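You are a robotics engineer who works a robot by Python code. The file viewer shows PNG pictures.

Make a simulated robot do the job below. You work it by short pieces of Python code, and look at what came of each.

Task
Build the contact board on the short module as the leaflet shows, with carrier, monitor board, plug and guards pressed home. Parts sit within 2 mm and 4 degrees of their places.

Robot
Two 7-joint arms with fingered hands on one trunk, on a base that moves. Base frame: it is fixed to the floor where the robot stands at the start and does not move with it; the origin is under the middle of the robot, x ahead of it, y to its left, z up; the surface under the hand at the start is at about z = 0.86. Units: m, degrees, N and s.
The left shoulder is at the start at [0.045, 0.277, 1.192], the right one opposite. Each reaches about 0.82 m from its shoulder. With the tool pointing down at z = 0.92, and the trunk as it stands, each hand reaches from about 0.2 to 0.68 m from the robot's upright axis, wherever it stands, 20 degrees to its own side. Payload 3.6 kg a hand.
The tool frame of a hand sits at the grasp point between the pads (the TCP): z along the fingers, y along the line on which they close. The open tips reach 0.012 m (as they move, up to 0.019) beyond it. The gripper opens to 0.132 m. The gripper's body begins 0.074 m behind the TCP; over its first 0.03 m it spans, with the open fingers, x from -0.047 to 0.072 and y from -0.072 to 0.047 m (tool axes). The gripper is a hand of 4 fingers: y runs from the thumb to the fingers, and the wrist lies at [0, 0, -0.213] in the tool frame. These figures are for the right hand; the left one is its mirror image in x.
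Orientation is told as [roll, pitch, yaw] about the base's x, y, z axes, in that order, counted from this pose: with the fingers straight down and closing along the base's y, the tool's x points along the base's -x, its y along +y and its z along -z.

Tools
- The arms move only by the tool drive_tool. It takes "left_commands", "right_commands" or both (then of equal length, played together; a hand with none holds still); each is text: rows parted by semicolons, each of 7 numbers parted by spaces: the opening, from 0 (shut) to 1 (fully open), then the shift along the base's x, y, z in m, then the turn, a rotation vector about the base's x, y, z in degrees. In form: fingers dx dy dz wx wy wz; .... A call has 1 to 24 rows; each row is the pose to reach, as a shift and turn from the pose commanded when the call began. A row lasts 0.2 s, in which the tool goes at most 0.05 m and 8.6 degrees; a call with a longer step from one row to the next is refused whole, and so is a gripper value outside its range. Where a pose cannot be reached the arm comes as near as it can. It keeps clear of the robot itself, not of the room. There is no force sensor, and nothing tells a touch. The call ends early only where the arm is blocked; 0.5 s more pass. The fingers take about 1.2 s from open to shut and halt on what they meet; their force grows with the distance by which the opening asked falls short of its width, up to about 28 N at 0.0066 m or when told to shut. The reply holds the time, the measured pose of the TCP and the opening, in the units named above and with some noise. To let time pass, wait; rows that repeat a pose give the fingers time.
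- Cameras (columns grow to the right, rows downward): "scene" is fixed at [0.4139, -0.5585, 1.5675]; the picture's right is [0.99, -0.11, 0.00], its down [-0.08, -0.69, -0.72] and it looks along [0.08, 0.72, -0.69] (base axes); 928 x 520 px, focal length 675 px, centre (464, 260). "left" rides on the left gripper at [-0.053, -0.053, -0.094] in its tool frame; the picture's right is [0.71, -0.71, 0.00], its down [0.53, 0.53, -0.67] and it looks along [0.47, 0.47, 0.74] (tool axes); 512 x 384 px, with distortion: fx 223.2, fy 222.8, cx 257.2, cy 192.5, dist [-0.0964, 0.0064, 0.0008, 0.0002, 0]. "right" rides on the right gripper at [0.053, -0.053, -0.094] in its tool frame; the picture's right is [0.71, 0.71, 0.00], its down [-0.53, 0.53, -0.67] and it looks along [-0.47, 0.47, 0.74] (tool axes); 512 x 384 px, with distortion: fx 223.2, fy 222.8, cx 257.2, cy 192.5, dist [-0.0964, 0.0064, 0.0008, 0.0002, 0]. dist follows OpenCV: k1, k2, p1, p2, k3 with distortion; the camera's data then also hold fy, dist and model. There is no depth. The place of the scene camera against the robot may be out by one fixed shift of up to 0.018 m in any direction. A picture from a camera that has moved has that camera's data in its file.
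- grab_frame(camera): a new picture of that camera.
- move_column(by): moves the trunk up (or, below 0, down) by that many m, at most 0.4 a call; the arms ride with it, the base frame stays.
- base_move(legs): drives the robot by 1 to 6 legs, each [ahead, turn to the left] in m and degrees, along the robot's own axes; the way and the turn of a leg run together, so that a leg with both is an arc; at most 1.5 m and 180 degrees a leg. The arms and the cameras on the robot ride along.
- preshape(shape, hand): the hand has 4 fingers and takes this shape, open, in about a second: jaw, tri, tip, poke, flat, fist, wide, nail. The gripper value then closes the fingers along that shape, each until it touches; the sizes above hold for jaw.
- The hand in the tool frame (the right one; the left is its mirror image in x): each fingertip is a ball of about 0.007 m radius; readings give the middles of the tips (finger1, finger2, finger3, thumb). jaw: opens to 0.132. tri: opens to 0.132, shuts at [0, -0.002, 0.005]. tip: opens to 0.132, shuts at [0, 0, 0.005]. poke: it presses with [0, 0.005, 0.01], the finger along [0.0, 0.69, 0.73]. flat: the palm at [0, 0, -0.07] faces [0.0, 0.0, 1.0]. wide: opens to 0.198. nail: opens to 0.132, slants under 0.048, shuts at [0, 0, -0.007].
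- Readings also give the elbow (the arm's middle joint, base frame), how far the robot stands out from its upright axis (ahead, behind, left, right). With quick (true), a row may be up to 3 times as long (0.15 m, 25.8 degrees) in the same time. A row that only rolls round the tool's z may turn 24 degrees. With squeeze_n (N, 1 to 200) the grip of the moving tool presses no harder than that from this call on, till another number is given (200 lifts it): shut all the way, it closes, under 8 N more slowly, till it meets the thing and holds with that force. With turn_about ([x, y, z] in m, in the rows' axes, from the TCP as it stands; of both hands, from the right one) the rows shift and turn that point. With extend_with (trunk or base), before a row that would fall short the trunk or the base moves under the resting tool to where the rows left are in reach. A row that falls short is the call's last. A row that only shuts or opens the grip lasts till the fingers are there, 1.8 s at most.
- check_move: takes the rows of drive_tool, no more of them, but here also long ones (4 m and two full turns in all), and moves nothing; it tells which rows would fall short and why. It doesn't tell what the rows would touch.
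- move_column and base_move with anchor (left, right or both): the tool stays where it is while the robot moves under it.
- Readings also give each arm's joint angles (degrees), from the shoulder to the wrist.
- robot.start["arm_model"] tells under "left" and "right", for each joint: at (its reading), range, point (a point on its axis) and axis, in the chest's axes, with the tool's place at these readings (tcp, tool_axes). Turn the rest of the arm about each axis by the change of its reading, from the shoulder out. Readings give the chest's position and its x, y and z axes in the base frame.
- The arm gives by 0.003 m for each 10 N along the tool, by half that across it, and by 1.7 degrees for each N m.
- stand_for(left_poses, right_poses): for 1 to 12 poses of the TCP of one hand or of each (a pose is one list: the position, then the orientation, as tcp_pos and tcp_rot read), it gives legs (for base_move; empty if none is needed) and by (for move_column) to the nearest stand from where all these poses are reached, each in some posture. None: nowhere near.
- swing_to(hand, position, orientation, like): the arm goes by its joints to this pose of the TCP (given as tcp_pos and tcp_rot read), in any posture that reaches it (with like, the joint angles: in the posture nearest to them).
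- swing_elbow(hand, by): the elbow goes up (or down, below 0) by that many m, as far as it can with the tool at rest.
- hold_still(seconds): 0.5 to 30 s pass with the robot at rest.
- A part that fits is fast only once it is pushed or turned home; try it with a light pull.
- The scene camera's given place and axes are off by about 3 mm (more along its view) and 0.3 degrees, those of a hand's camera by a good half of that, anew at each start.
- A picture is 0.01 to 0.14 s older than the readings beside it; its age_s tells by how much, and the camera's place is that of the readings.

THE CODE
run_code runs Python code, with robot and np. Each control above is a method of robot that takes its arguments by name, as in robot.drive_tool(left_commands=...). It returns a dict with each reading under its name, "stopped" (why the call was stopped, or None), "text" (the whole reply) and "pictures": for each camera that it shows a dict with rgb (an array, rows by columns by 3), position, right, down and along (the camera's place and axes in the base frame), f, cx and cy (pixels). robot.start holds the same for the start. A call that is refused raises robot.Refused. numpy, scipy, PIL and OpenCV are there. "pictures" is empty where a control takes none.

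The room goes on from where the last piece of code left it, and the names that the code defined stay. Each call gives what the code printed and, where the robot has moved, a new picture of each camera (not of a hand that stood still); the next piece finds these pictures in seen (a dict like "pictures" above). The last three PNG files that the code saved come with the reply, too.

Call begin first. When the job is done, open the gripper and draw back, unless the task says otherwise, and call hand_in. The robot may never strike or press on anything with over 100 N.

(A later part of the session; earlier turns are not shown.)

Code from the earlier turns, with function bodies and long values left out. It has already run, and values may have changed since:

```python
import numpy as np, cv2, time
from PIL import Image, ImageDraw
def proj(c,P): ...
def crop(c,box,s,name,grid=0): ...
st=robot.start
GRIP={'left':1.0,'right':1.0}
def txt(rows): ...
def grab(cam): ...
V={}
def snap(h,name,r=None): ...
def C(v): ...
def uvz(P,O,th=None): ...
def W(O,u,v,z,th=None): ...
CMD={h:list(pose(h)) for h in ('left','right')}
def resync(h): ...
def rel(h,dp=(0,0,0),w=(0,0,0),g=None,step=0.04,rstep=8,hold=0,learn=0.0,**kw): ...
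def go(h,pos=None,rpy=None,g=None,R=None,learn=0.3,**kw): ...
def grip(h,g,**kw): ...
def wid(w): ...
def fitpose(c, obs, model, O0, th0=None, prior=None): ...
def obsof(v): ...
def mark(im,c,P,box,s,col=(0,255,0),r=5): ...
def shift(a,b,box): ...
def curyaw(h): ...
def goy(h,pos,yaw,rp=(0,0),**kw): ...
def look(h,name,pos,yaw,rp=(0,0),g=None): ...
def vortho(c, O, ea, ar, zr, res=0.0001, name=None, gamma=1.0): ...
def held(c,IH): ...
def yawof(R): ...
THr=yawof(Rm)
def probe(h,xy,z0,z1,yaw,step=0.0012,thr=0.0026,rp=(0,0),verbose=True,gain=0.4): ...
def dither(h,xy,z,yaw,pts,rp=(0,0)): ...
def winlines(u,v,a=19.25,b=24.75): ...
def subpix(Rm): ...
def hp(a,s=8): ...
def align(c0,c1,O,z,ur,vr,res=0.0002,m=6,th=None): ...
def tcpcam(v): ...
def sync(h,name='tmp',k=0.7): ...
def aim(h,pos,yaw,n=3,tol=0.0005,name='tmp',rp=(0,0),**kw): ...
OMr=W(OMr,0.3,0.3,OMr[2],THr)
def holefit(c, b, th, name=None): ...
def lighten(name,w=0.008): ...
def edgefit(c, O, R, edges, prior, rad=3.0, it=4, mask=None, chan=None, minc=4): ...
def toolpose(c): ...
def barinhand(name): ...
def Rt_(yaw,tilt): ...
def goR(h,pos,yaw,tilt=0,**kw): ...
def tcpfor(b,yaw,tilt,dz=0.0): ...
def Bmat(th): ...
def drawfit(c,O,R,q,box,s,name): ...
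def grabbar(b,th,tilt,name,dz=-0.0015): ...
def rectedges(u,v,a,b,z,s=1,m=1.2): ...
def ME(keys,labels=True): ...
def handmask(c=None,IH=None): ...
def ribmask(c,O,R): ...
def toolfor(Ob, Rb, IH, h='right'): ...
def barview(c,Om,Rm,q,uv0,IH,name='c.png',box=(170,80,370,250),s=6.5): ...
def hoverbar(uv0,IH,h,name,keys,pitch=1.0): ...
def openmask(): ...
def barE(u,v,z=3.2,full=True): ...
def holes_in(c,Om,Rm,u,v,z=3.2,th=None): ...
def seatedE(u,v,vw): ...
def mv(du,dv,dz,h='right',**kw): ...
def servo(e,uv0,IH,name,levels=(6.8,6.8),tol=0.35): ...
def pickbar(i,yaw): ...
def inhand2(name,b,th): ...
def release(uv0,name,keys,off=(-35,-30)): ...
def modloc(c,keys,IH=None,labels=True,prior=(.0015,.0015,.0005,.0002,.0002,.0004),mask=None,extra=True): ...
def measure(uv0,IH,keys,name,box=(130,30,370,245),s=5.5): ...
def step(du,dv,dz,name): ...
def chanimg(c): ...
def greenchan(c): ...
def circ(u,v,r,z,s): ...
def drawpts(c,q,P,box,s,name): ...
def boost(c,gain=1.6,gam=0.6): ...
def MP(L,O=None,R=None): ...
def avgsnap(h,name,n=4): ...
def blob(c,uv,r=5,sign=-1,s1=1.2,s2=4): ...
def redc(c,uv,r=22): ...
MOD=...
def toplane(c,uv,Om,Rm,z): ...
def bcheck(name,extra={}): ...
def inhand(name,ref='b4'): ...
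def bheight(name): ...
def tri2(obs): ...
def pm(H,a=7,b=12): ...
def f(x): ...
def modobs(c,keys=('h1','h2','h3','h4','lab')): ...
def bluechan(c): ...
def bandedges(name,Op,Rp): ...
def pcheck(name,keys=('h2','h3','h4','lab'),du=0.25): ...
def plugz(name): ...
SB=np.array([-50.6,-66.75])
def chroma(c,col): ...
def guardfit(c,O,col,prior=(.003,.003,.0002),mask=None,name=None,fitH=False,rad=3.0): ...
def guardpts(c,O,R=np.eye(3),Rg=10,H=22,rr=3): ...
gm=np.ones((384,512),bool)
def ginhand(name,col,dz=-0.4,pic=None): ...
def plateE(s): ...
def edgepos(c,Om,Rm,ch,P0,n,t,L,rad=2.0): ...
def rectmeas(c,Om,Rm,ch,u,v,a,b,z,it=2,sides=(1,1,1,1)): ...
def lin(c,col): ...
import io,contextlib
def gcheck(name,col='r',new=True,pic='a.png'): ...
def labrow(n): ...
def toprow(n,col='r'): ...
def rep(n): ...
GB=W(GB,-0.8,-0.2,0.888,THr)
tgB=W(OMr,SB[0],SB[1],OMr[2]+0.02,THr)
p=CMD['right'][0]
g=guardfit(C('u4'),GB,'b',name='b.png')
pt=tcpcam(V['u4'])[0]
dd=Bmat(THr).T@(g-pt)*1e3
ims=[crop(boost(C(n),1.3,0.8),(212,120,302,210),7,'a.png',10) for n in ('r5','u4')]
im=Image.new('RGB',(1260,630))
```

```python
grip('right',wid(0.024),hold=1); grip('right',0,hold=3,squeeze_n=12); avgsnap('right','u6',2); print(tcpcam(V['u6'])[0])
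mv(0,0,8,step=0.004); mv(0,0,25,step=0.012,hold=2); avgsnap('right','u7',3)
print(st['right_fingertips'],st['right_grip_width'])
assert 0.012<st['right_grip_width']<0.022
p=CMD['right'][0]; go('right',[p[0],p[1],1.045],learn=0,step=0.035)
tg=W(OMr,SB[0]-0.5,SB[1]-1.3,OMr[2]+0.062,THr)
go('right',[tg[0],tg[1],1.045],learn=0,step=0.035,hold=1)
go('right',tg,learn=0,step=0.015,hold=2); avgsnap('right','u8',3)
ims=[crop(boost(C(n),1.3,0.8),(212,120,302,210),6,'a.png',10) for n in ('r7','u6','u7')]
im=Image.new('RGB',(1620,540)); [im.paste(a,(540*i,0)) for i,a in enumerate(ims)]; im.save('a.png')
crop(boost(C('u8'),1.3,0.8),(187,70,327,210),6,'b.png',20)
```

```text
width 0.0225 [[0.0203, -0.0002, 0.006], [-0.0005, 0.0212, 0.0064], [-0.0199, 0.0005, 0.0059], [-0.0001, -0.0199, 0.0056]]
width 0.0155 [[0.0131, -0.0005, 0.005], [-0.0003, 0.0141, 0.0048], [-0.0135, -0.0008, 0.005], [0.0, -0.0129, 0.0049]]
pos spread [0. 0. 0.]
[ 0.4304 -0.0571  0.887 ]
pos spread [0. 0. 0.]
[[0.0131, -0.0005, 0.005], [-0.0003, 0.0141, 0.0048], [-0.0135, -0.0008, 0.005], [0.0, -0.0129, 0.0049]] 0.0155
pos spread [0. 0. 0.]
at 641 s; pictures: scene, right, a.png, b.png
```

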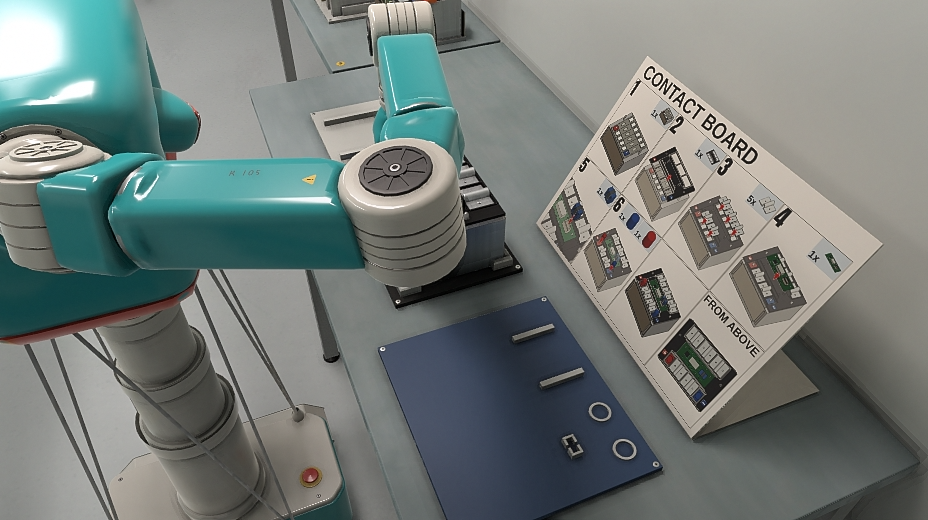

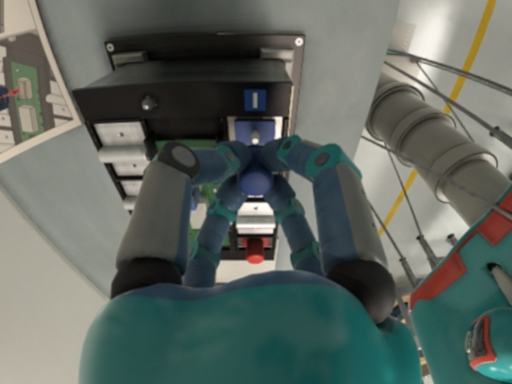

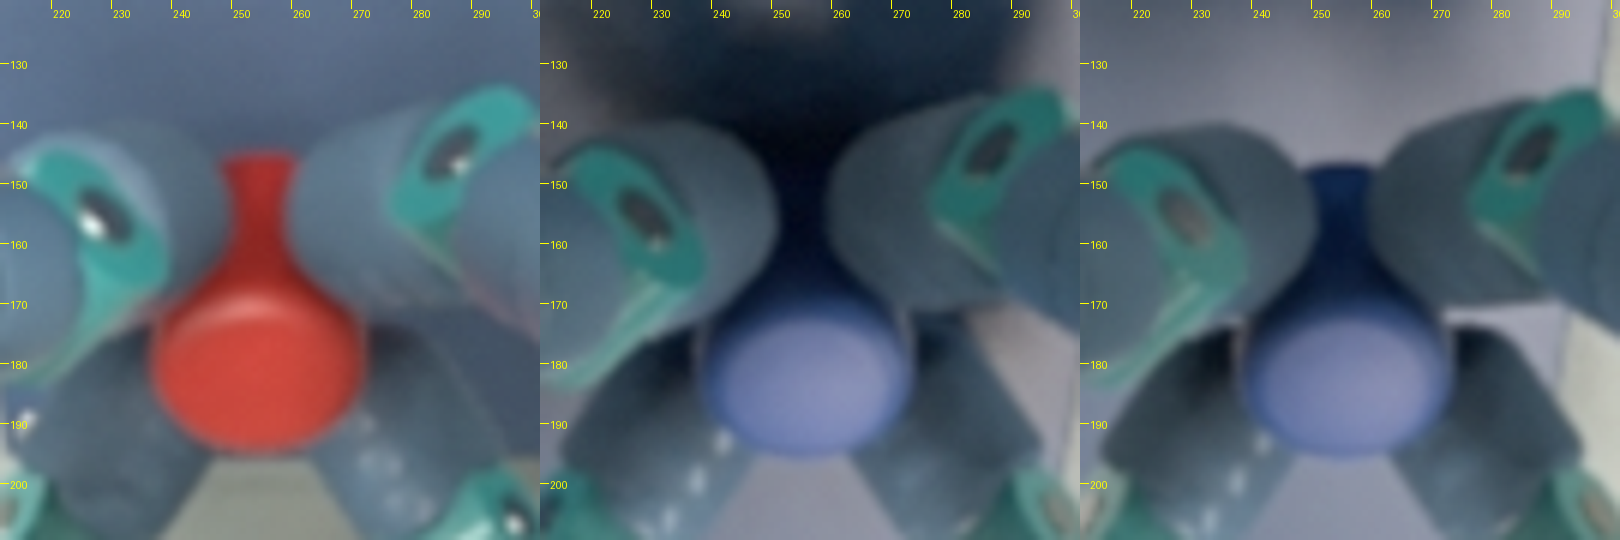

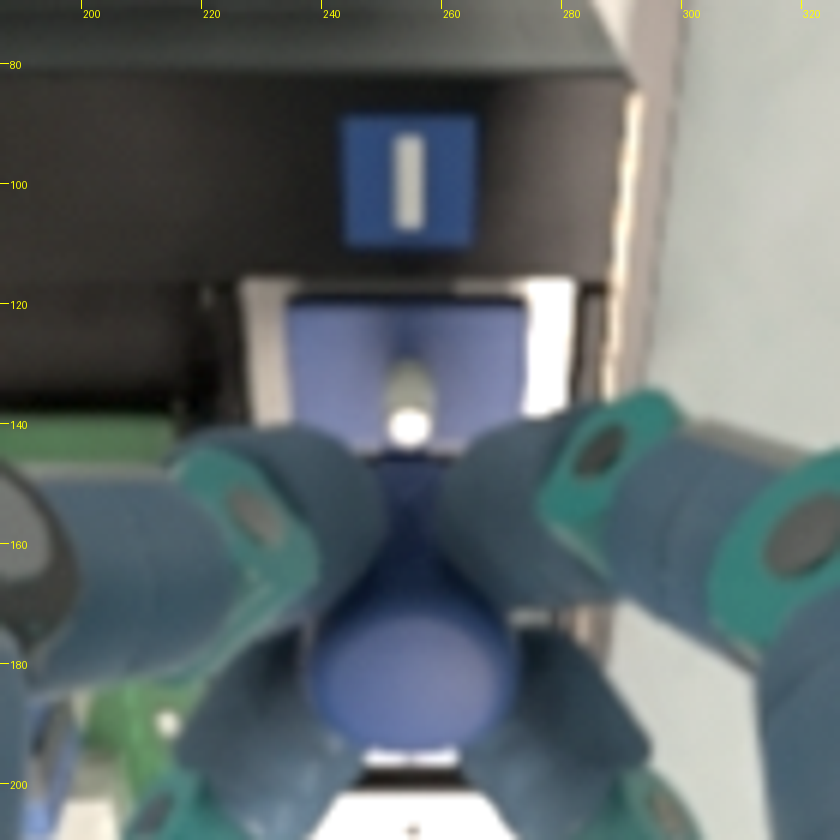

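```python
def gcheckb(name,new=True,pic='a.png',dz=0.0):
    if new: avgsnap('right',name,3)
    c=C(name); Rm=Bmat(THr); ch=lin(c,'b'); pt=tcpcam(V[name])[0]
    with contextlib.redirect_stdout(io.StringIO()) as f_: g=guardfit(c,pt+Rm@[0,0.0013,dz/1e3],'b',prior=(.003,.003,.00002),mask=gm)
    G=uvz(g,OMr,THr)-[0,0,958.2]
    L=rectmeas(c,OMr,Rm,ch,-50.6,-92.3,7.4,7.4,4.5); su,sv=L[0],L[1]+25.2
    print(name,'label',L,f_.getvalue().strip())
    print('   stud (%.2f,%.2f) guard top'%(su,sv),np.round(G,2),'OFFSET guard-stud (%.2f,%.2f)'%(G[0]-su,G[1]-sv),'inhand',np.round(Rm.T@(g-pt)*1e3,2),'cmd z %.1f'%(CMD['right'][0][2]*1e3-958.2),'label px',np.round(proj(c,MP([(L[0],L[1],4.5)]))[0],2),'top row',toprow(name,'b'))
    P=[(MP([(su,sv,2),(su,sv,15)]),(0,255,0)),(np.array([g,g-[0,0,0.024]]),(0,255,255))]
    im=drawpts(boost(c,1.5,0.8),[],P,(202,85,312,205),7,pic); d=ImageDraw.Draw(im); uv,_=guardpts(c,g); d.line([tuple((a+.5-[202,85])*7) for a in np.vstack([uv,uv[:1]])],fill=(255,255,0)); im.save(pic)
    return G[0]-su,G[1]-sv
d=gcheckb('u8',new=False,pic='b.png')
assert np.hypot(*d)<3.5
mv(-d[0],-d[1],0,hold=1); mv(0,0,-17,step=0.006,hold=2)
d=gcheckb('u9')
```

```text
u8 label [-52.19 -92.72  14.71  14.97] guardfit n=74/145 med 0.45 [-0.42  0.3   0.    0.28  0.01]
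   stud (-52.19,-67.52) guard top [-52.3  -67.56  62.61] OFFSET guard-stud (-0.11,-0.04) inhand [-0.42  1.6   0.  ] cmd z 62.0 label px [254.75 100.08] top row 194.64
pos spread [0. 0. 0.]
u9 label [-52.1  -93.53  14.6   14.78] guardfit n=74/141 med 0.24 [-0.47  1.13  0.   -0.01 -0.  ]
   stud (-52.10,-68.33) guard top [-51.32 -67.16  44.86] OFFSET guard-stud (0.78,1.17) inhand [-0.47  2.43  0.  ] cmd z 45.0 label px [256.51 109.64] top row 194.53
at 644 s; pictures: scene, right, b.png, a.png
```

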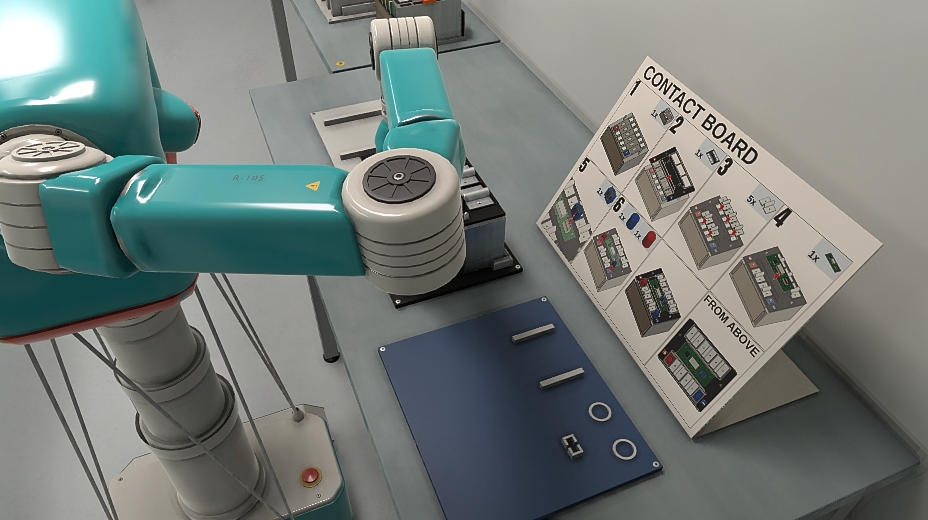

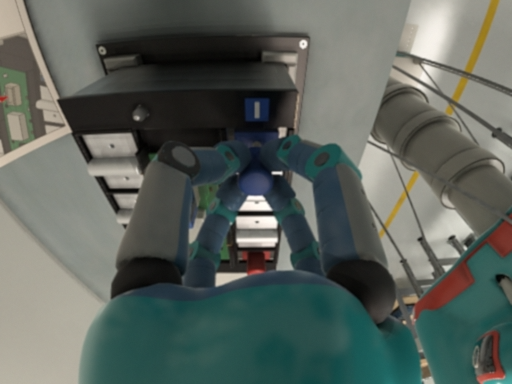

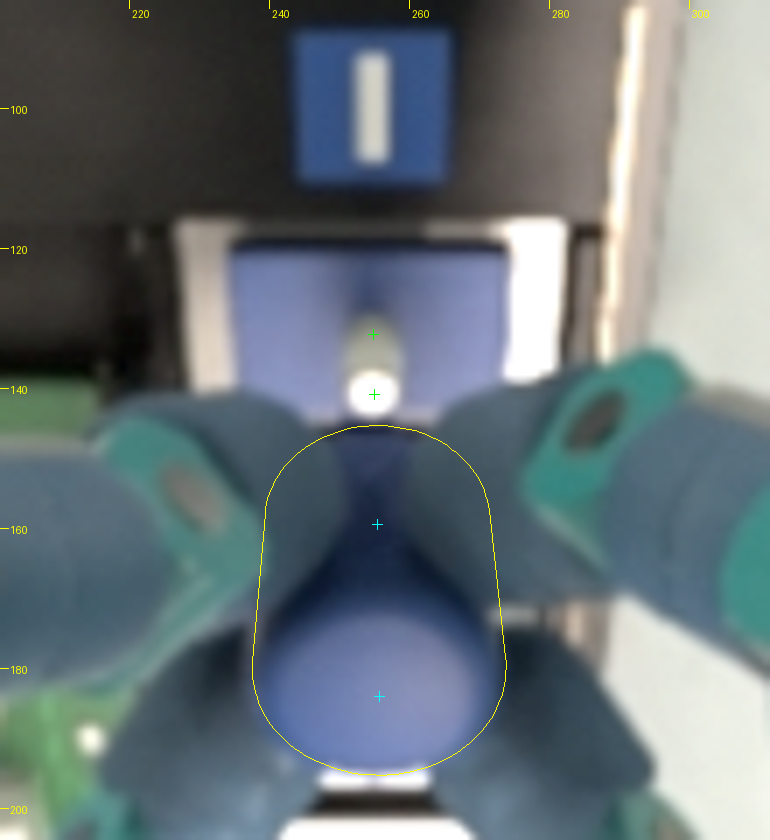

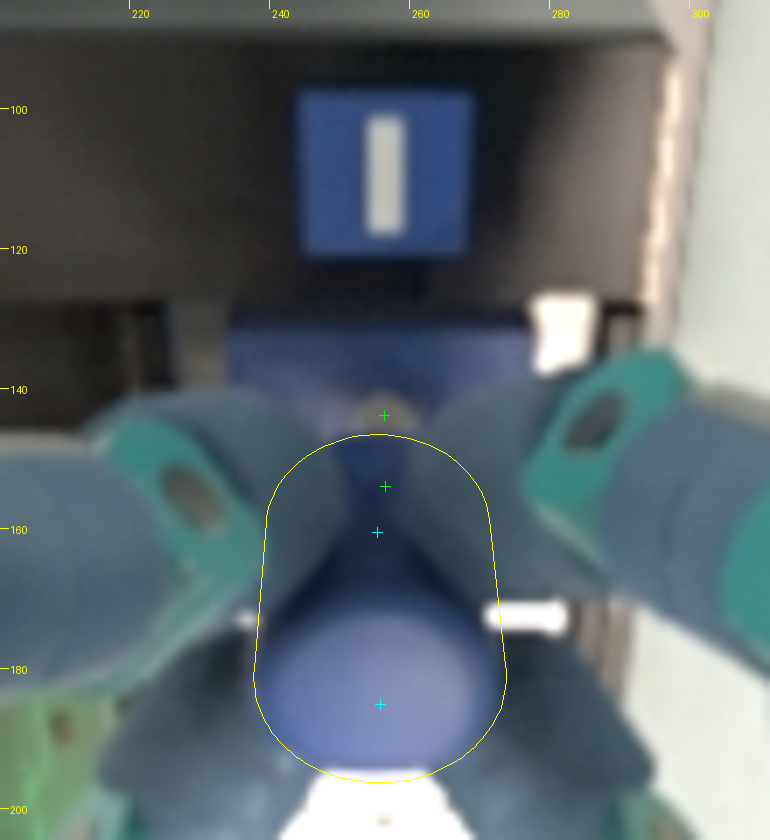

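```python
def gcheckb(name,new=True,pic='a.png'):
    if new: avgsnap('right',name,3)
    c=C(name); Rm=Bmat(THr); ch=lin(c,'b'); pt=tcpcam(V[name])[0]
    tr=toprow(name,'b'); g=pt+Rm@[-0.00045,0.0013,0.0]
    G=uvz(g,OMr,THr)-[0,0,958.2]
    L=rectmeas(c,OMr,Rm,ch,-50.6,-92.3,7.4,7.4,4.5); su,sv=L[0],L[1]+25.2
    print(name,'guard top',np.round(G,2),'OFFSET guard-stud (%.2f,%.2f)'%(G[0]-su,G[1]-sv),'cmd z %.1f'%(CMD['right'][0][2]*1e3-958.2),'label px',np.round(proj(c,MP([(L[0],L[1],4.5)]))[0],2),'top row',tr)
    P=[(MP([(su,sv,2),(su,sv,15)]),(0,255,0)),(np.array([g,g-[0,0,0.024]]),(0,255,255))]
    im=drawpts(boost(c,1.5,0.8),[],P,(202,85,312,205),7,pic); d=ImageDraw.Draw(im); uv,_=guardpts(c,g); d.line([tuple((a+.5-[202,85])*7) for a in np.vstack([uv,uv[:1]])],fill=(255,255,0)); im.save(pic)
    return G[0]-su,G[1]-sv
def avgsnap(h,name,n=4):
    A=[]
    for i in range(n): c=snap(h,name); A.append(c['rgb'].astype(np.float32))
    c=dict(c); c['rgb']=np.clip(np.mean(A,0)+0.5,0,255).astype(np.uint8); V[name]=c; return c
mv(-0.6,0,-4.3,step=0.002,hold=2); d=gcheckb('u10')
if np.hypot(*d)>0.5: mv(-0.6*d[0],-0.6*d[1],0,hold=2); d=gcheckb('u11')
```

```text
u10 guard top [-51.3  -69.11  40.74] OFFSET guard-stud (-0.25,-0.95) cmd z 40.7 label px [254.74 113.85] top row 195.69
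u11 guard top [-52.86 -67.27  41.6 ] OFFSET guard-stud (-0.01,0.07) cmd z 40.7 label px [255.16 111.56] top row 195.49
at 646 s; pictures: scene, right, a.png
```

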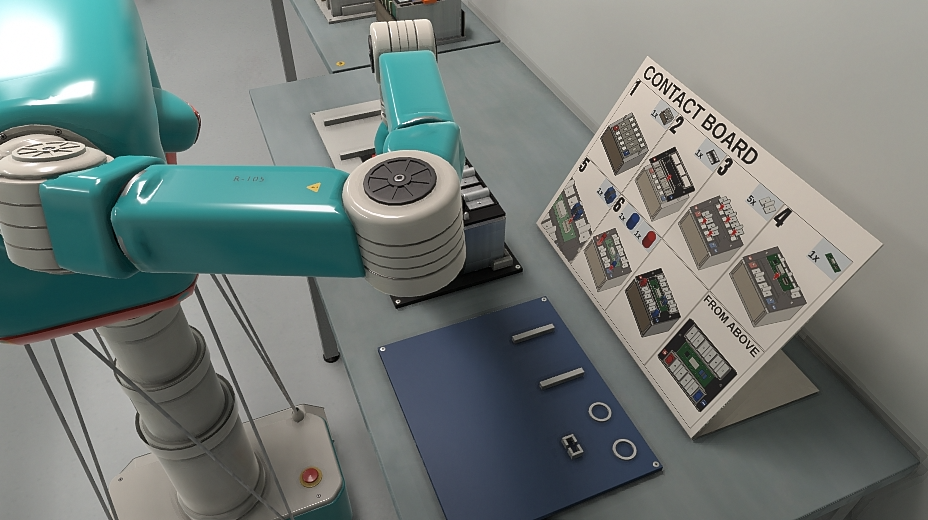

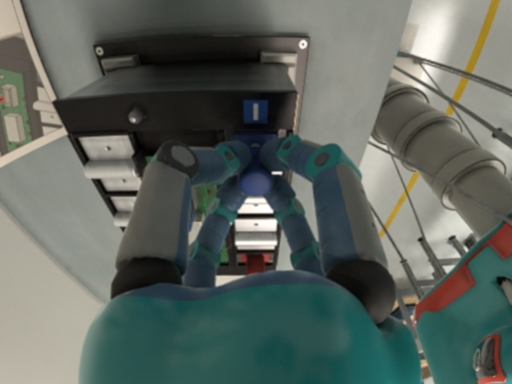

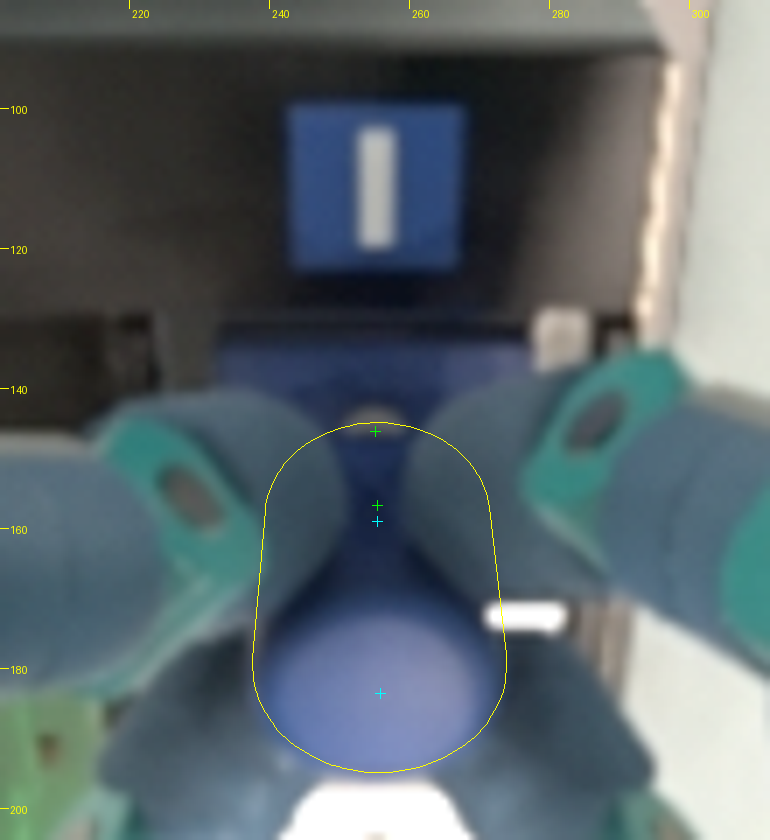

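```python
mv(0,-0.3,-3,step=0.0015,hold=2); d=gcheckb('u12')
mv(0,0,-3,step=0.0015,hold=2); d=gcheckb('u13')
print(st['right_fingertips'],st['right_tcp_pos'])
```

```text
u12 guard top [-51.84 -66.76  37.39] OFFSET guard-stud (0.25,-0.42) cmd z 37.7 label px [255.58 115.14] top row 195.24
u13 guard top [-52.74 -67.57  33.78] OFFSET guard-stud (-0.38,-0.14) cmd z 34.7 label px [254.61 117.19] top row 195.38
[[0.0131, -0.0005, 0.005], [0.0001, 0.013, 0.005], [-0.0128, -0.0006, 0.0054], [0.0002, -0.013, 0.0037]] [0.4303, 0.1675, 0.992]
at 649 s; pictures: scene, right, a.png
```

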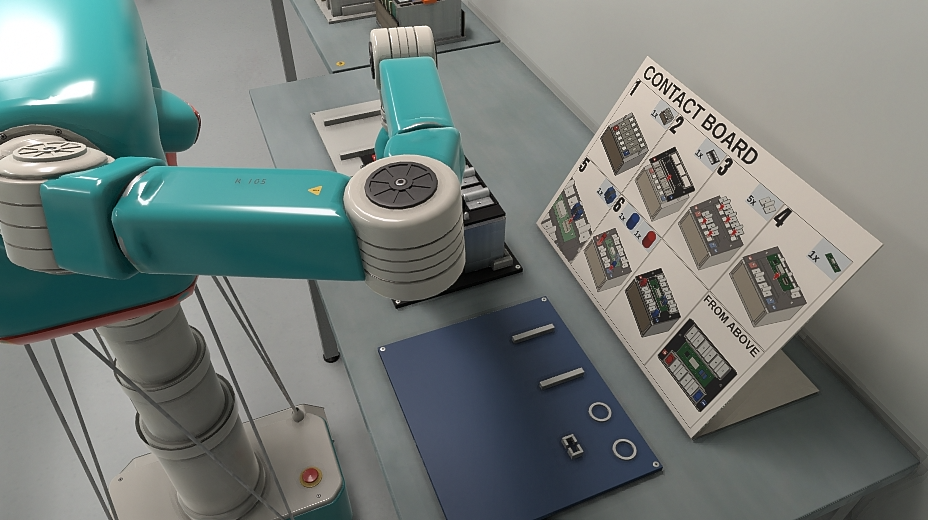

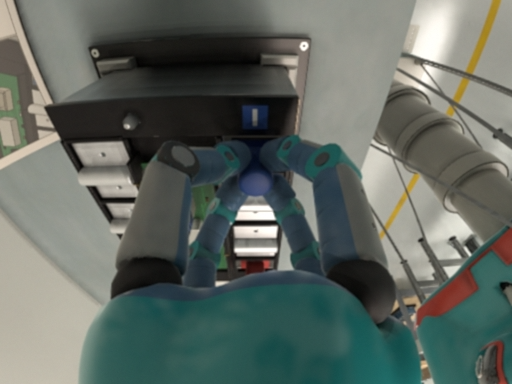

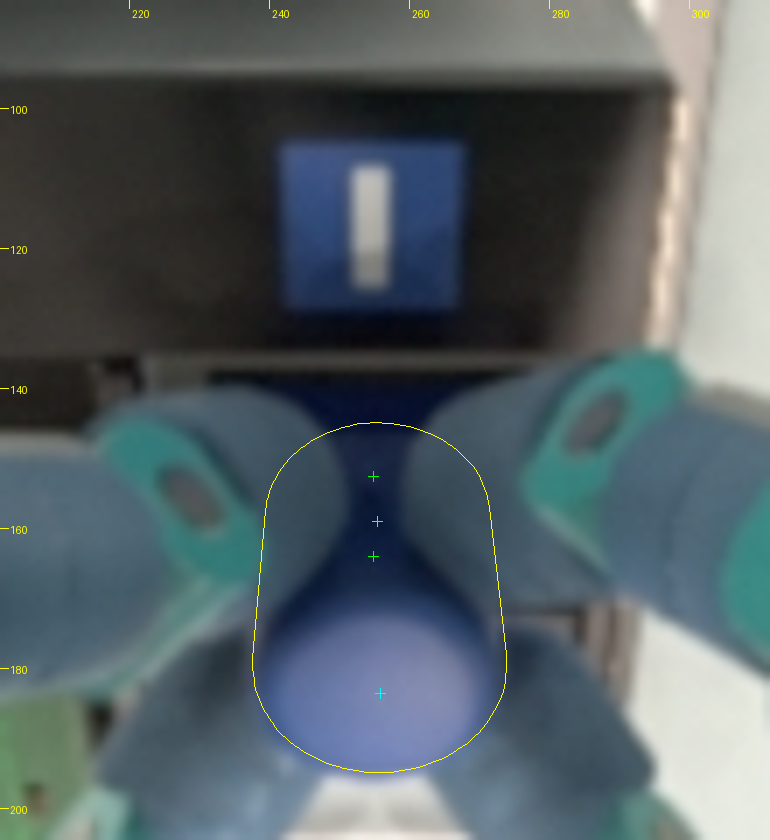

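```python
for i,s in enumerate((3,3,3,3,3,2.5)):
    mv(0,0,-s,step=0.0015,hold=2); d=gcheckb('u14%d'%i)
    z=tcpcam(V['u14%d'%i])[0][2]*1e3-958.2
    if z>30 and z-(CMD['right'][0][2]*1e3-958.2)>3.5: print('early stall'); break
print(st['right_fingertips'],st['right_tcp_pos'])
```

```text
u140 guard top [-51.61 -66.84  31.35] OFFSET guard-stud (-0.00,-0.09) cmd z 31.7 label px [255.29 118.82] top row 195.39
u141 guard top [-50.85 -67.98  27.76] OFFSET guard-stud (0.31,-0.01) cmd z 28.7 label px [255.84 121.45] top row 195.68
u142 guard top [-50.18 -66.74  25.67] OFFSET guard-stud (0.57,0.35) cmd z 25.7 label px [256.55 122.39] top row 195.11
u143 guard top [-51.46 -67.57  24.31] OFFSET guard-stud (0.41,0.49) cmd z 22.7 label px [256.08 123.2 ] top row 195.56
u144 guard top [-52.2  -66.75  23.9 ] OFFSET guard-stud (-0.06,0.15) cmd z 19.7 label px [255.46 124.1 ] top row 197.26
u145 guard top [-52.45 -67.06  22.88] OFFSET guard-stud (0.21,0.44) cmd z 17.2 label px [256.08 124.46] top row 198.27
[[0.0121, 0.0004, 0.004], [-0.0003, 0.0132, 0.0039], [-0.0137, 0.0001, 0.0043], [0.0002, -0.013, 0.0037]] [0.4302, 0.1679, 0.9808]
at 657 s; pictures: scene, right, a.png
```

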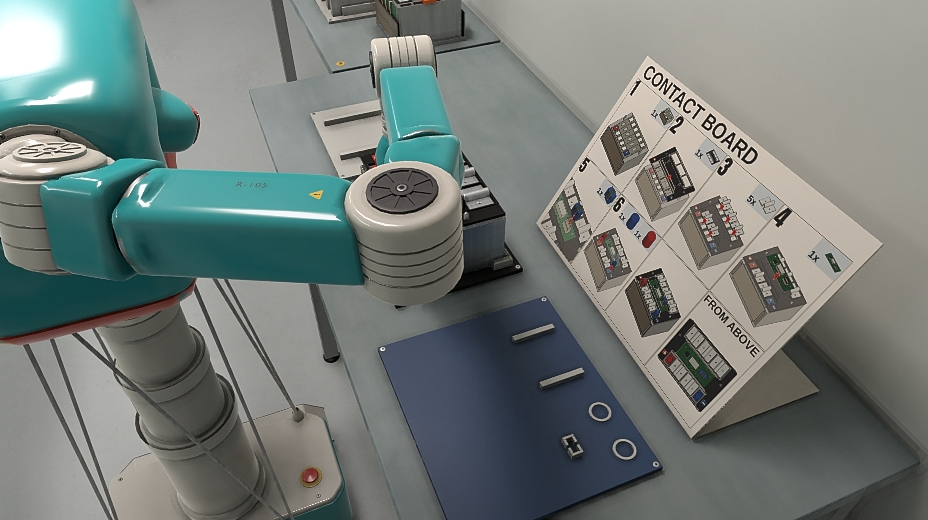

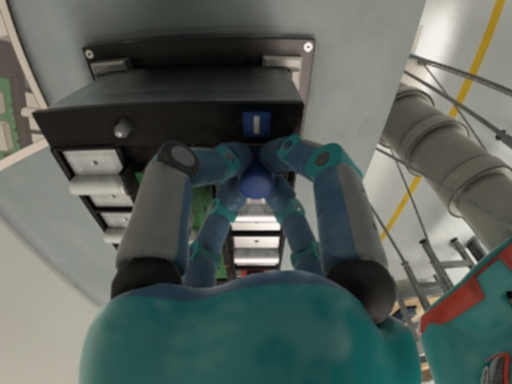

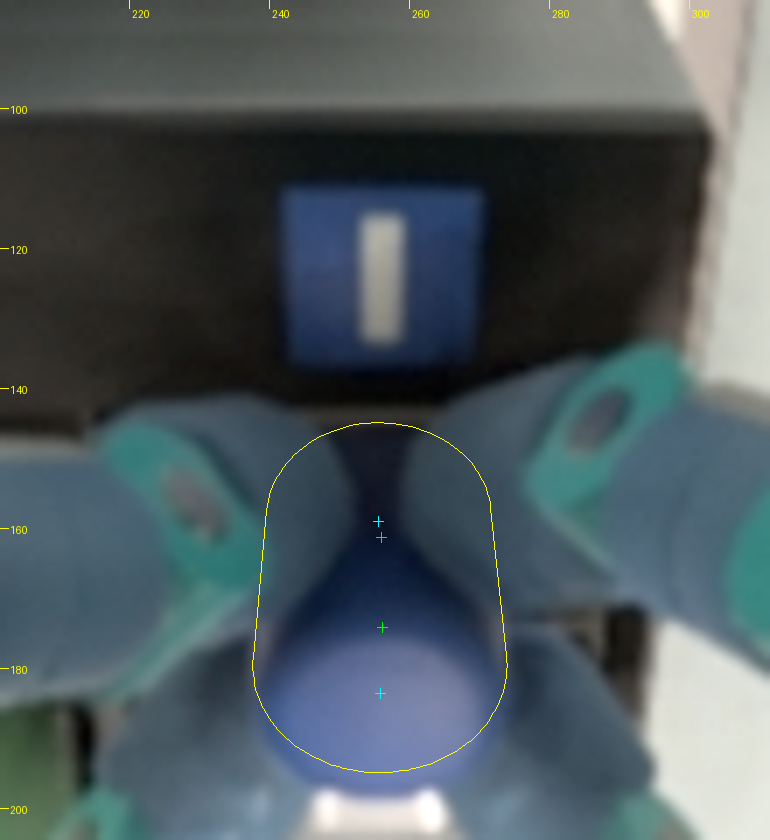

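```python
mv(0,0,7,step=0.003,hold=2); d=gcheckb('u15')
mv(0,0,1.5,hold=2); d=gcheckb('u16')
mv(0,0,1.5,hold=2); d=gcheckb('u17')
print(st['right_fingertips'],st['right_tcp_pos'])
```

```text
u15 guard top [-51.2  -67.34  25.14] OFFSET guard-stud (0.26,-0.28) cmd z 24.2 label px [255.88 123.9 ] top row 196.77
u16 guard top [-51.05 -67.41  25.52] OFFSET guard-stud (0.40,-0.28) cmd z 25.7 label px [256.11 123.61] top row 196.19
u17 guard top [-50.95 -67.65  24.06] OFFSET guard-stud (0.51,0.50) cmd z 27.2 label px [256.22 123.39] top row 195.77
[[0.0133, 0.0008, 0.005], [-0.001, 0.0143, 0.0053], [-0.0134, 0.0003, 0.0047], [-0.0006, -0.0114, 0.0039]] [0.432, 0.1677, 0.9825]
at 661 s; pictures: scene, a.png
```

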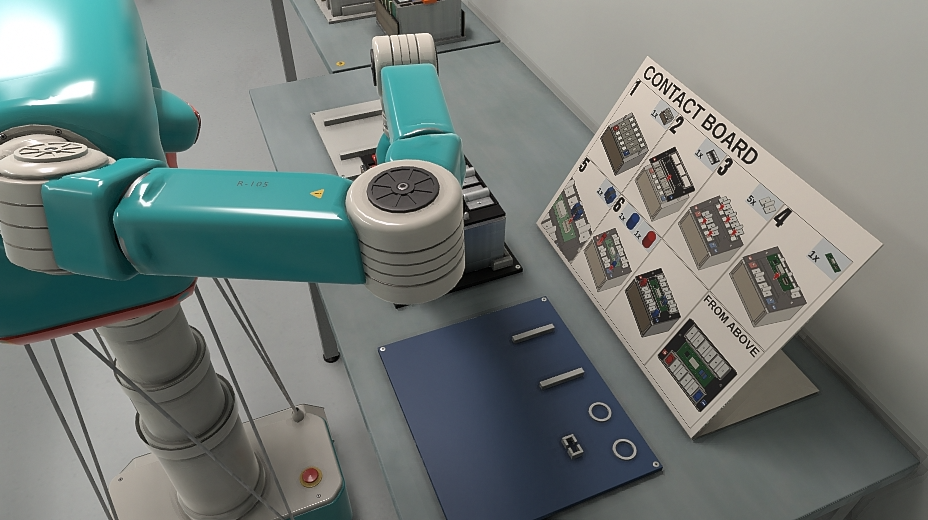

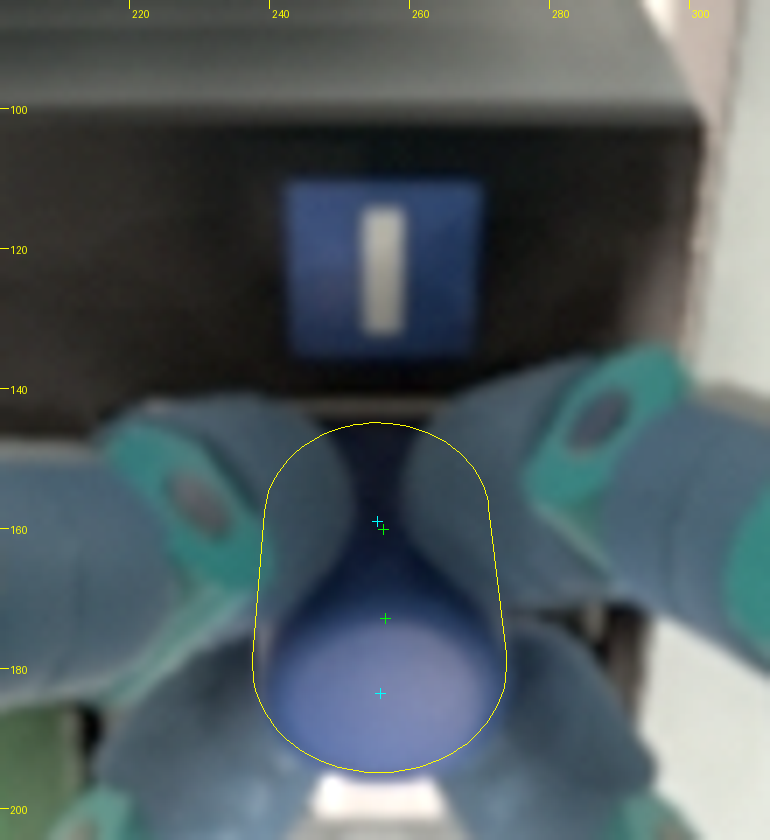

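```python
mv(0,0,-5,step=0.002,hold=1); mv(0,0,2.4,hold=2)
grip('right',wid(0.026),hold=4)
mv(0,0,8,step=0.003); mv(0,0,45,step=0.012,hold=1)
grip('right',1.0,hold=2)
zF=OMr[2]+0.075
goR('right',W(OMr,-10,-20,zF,THr),60.9,hold=2); avgsnap('right','f1',4)
goR('right',W(OMr,-15,0,zF,THr),150.9,hold=2); avgsnap('right','f2',4)
goR('right',W(OMr,-10,20,zF,THr),240.9,hold=2); avgsnap('right','f3',4)
ims=[Image.fromarray(V[n]['rgb'][0:230,96:416]).resize((800,575),Image.BICUBIC) for n in ('f1','f2','f3')]
im=Image.new('RGB',(1600,1150)); [im.paste(a,(800*(i%2),575*(i//2))) for i,a in enumerate(ims)]; im.save('a.png')
```

```text
width 0.0273 [[0.019, 0.0003, 0.0046], [0.0004, 0.0189, 0.0045], [-0.0194, -0.0001, 0.0056], [0.0, -0.0197, 0.0046]]
width 0.1317 [[0.0734, -0.0005, 0.0056], [-0.0004, 0.0734, 0.0043], [-0.0728, -0.0002, 0.0044], [0.0006, -0.073, 0.0056]]
at 675 s; pictures: scene, right, a.png
```

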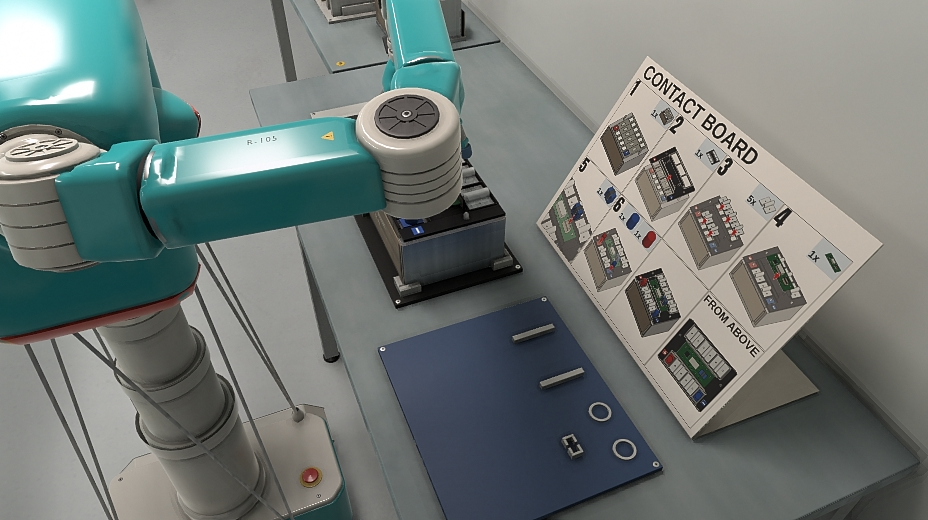

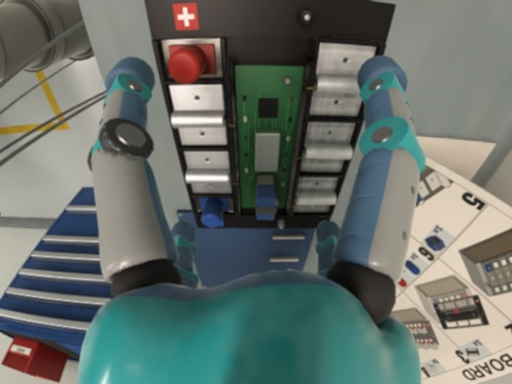

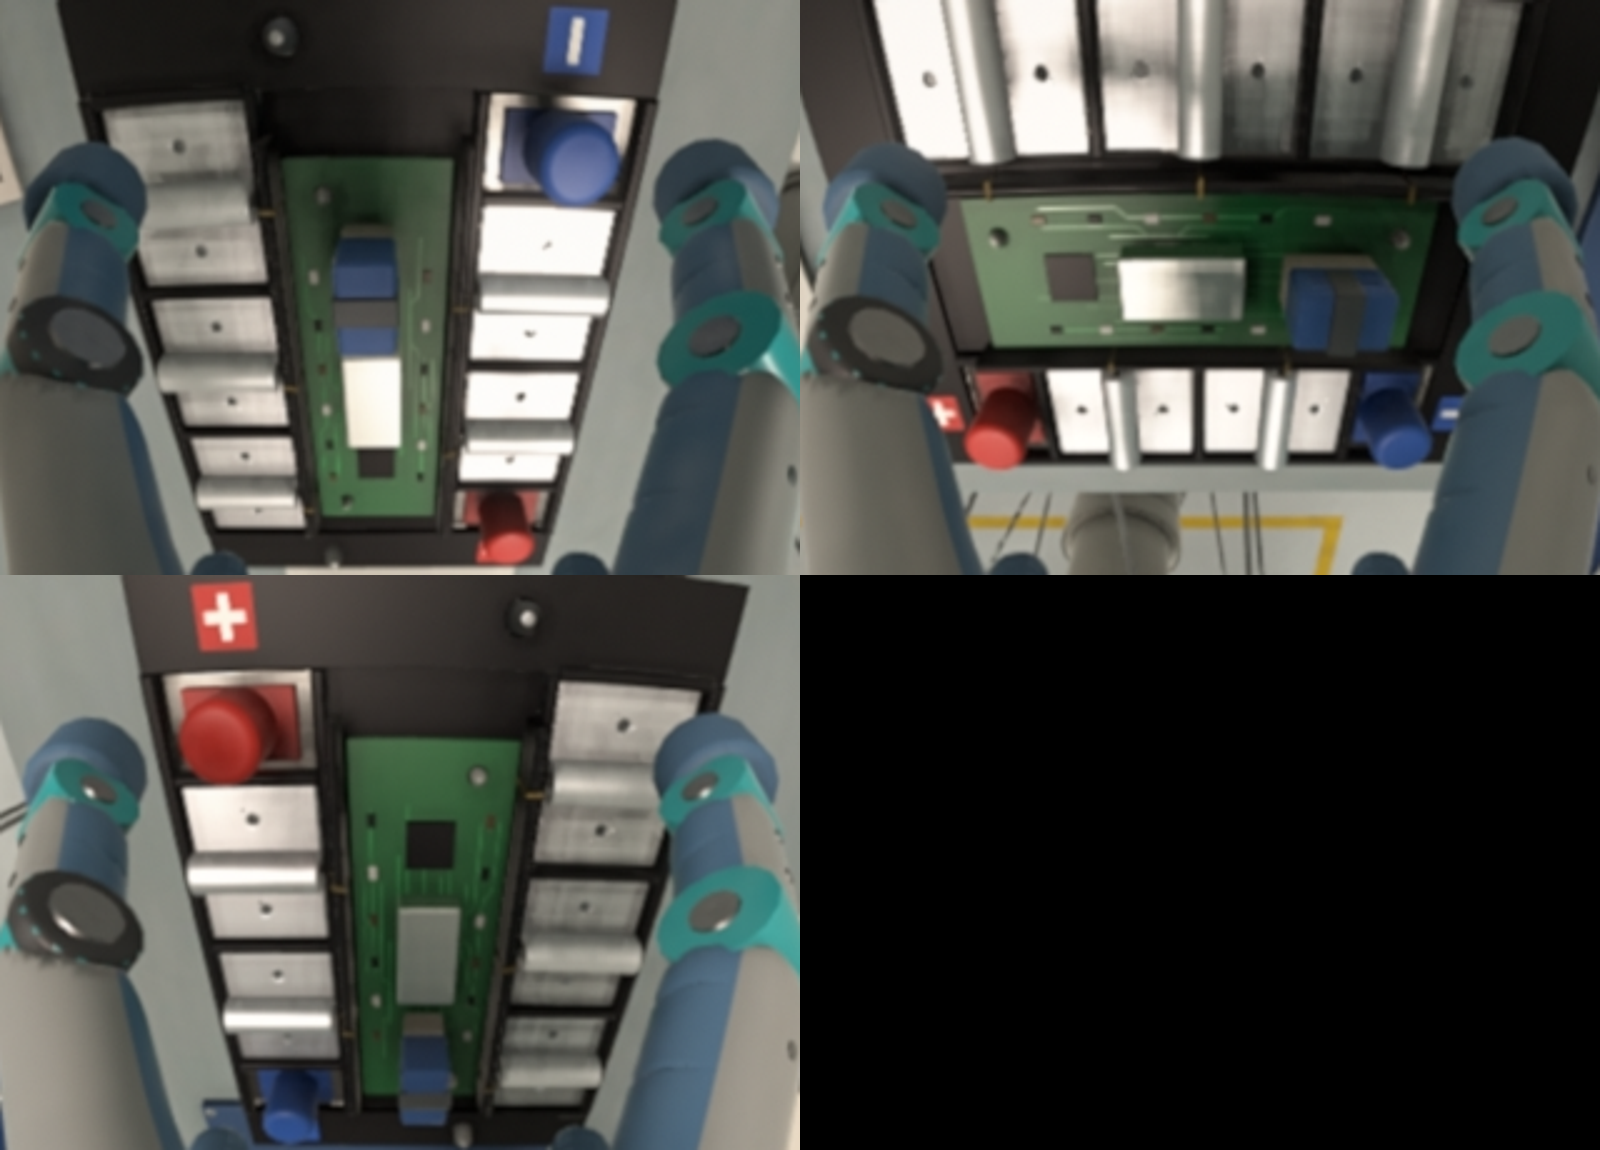

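```python
MOD['h0']=(50.8,68.5,3.2)
nom={'h0':(50.8,67.9),'h1':(50.8,38.9),'h2':(50.8,14.5),'h3':(50.8,-14.5),'h4':(50.8,-38.9),'h5':(50.8,-67.9),'n1':(-50.8,41.2),'n2':(-50.8,12.2),'n3':(-50.8,-12.2),'n4':(-50.8,-41.2)}
MN={k:(*v,3.2) for k,v in nom.items()}
for n in ('f2','f1','f3'):
    c=C(n); o={k:blob(c,proj(c,MP([MN[k]]))[0],r=3) for k in nom if 8<proj(c,MP([MN[k]]))[0][1]<190}
    Om,Rm=fitpose(c,o,MN,OMr,THr,prior=np.array([.003,.003,.001,.002,.002,.005])); V[n]['Om']=Om; V[n]['Rm']=Rm
    print(n,{k:np.round(toplane(c,o[k],Om,Rm,3.2)[:2]-nom[k],1).tolist() for k in o})
ims=[]
for n,s in (('f2',1),('f2',-1),('f1',1),('f1',-1),('f3',1),('f3',-1)):
    c=C(n); Om,Rm=V[n]['Om'],V[n]['Rm']; g=MP([(-50.8,s*66.75,26.3)],Om,Rm)[0]; m=proj(c,[g-[0,0,.012]])[0].astype(int); box=(m[0]-32,m[1]-32,m[0]+32,m[1]+32)
    im=crop(boost(c,1.4,0.8),box,7,'a.png',20); d=ImageDraw.Draw(im); uv,_=guardpts(c,g); d.line([tuple((a+.5-box[:2])*7) for a in np.vstack([uv,uv[:1]])],fill=(255,255,0)); ims.append(im)
im=Image.new('RGB',(1344,896)); [im.paste(a,(448*(i//2),448*(i%2))) for i,a in enumerate(ims)]; im.save('a.png')
ims=[]
for n in ('f2','f1','f3'):
    c=C(n); Om,Rm=V[n]['Om'],V[n]['Rm']; P=MP([(a,-36+b,z) for a in (7,-7) for b in (12,-12) for z in (39.5,20.5)],Om,Rm); m=proj(c,P).mean(0).astype(int)
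    ims.append(drawpts(boost(c,1.4,0.8),[],[(P,(255,255,0))],(m[0]-32,m[1]-32,m[0]+32,m[1]+32),7,'b.png'))
im=Image.new('RGB',(1344,448)); [im.paste(a,(448*i,0)) for i,a in enumerate(ims)]; im.save('b.png')
```

```text
shift uvz mm [ 0.28 -0.02  1.5 ] rot deg [ 0.02 -0.01 -0.15] rms px 0.22
f2 {'h0': [-0.1, 0.1], 'h1': [-0.0, 0.1], 'h2': [0.0, -0.3], 'h3': [0.2, -0.0], 'h4': [-0.2, -0.2], 'h5': [0.0, 0.1], 'n1': [-0.0, 0.1], 'n2': [-0.0, 0.4], 'n3': [0.2, -0.2], 'n4': [-0.1, -0.1]}
shift uvz mm [-0.55 -1.28  1.22] rot deg [-0.08  0.02 -0.3 ] rms px 0.45
f1 {'h1': [-0.1, 0.1], 'h2': [0.3, -0.7], 'h3': [0.0, -0.1], 'h4': [-0.1, 0.0], 'h5': [0.4, 0.2], 'n1': [-0.1, -0.6], 'n2': [-0.1, 0.1], 'n3': [0.6, 0.2], 'n4': [-1.0, 0.2]}
shift uvz mm [-0.27  0.61  0.57] rot deg [ 0.06 -0.04 -0.3 ] rms px 0.37
f3 {'h0': [0.1, 0.0], 'h1': [0.1, -0.0], 'h2': [0.5, -0.5], 'h3': [-0.4, 0.8], 'h4': [-0.0, -0.5], 'n1': [-0.2, -0.2], 'n2': [-0.3, 0.1], 'n3': [0.1, -0.3], 'n4': [0.3, 1.0]}
at 675 s; pictures: a.png, b.png
```

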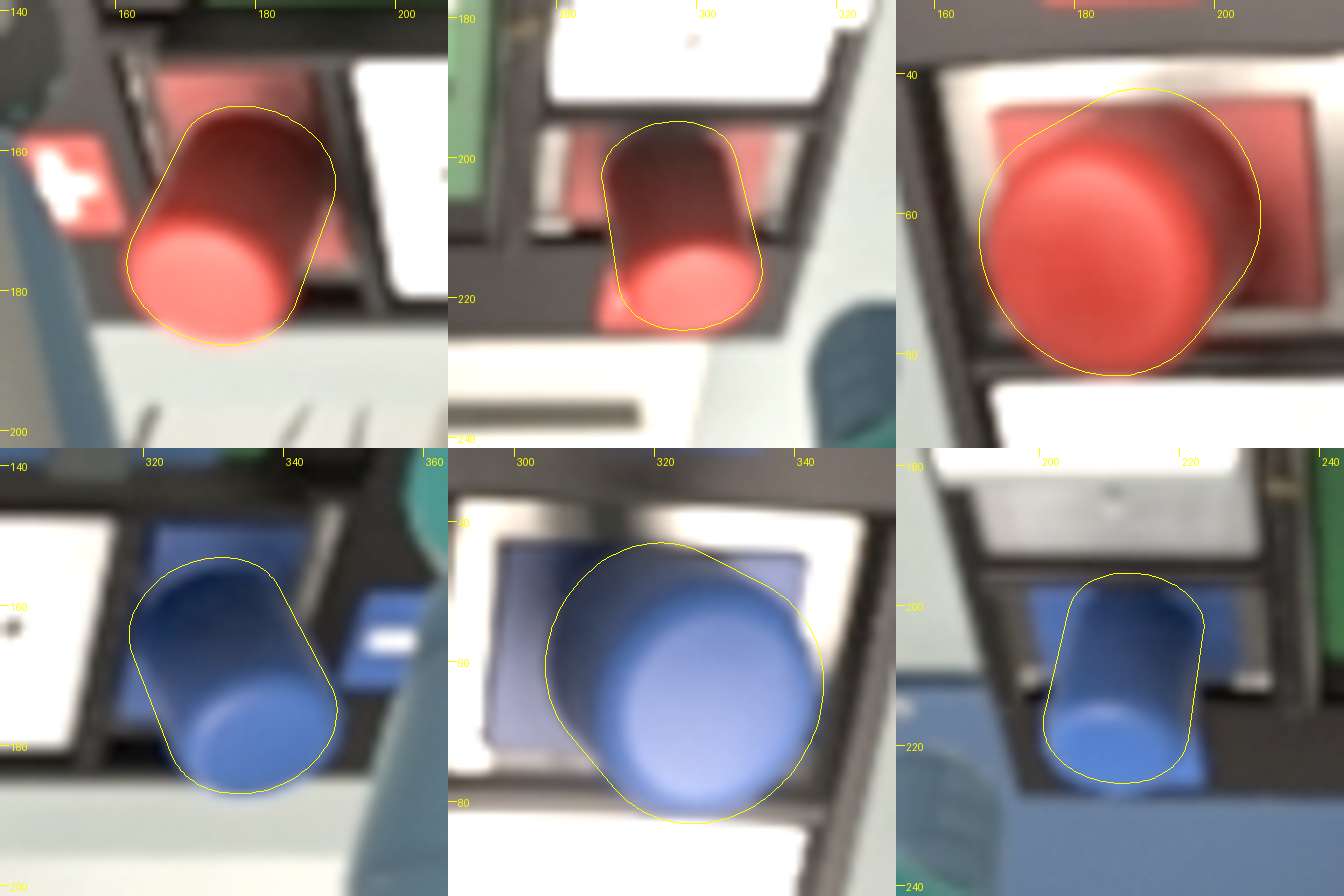

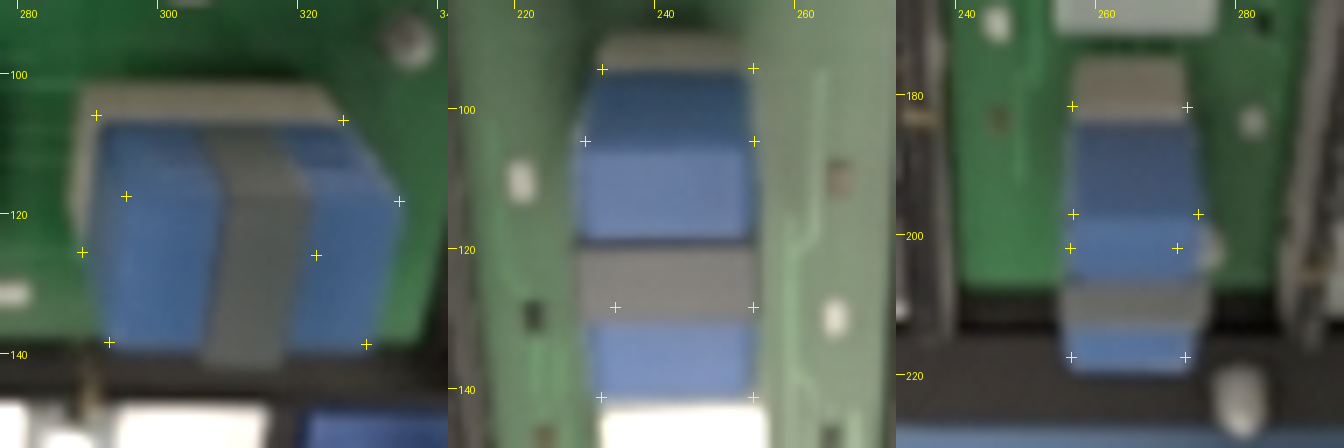

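```python
p=CMD['right'][0]; goR('right',[p[0],p[1],1.07],195.9)
goR('right',[0.44,-0.20,1.07],195.9,hold=1)
rel('left',g=1.0,hold=2)
print(st['right_tcp_pos'],st['right_grip_width'],st['left_tcp_pos'],st['left_grip_width'])
s=grab('scene')
a=crop(s,(340,125,530,315),4,'a.png',20); b=crop(s,(645,305,755,420),6,'a.png',20)
im=Image.new('RGB',(1430,760)); im.paste(a,(0,0)); im.paste(b,(765,0)); im.save('a.png')
```

```text
[0.4412, -0.203, 1.0688] 0.1317 [0.2025, 0.7058, 1.1191] 0.1313
at 681 s; pictures: scene, right, left, a.png
```

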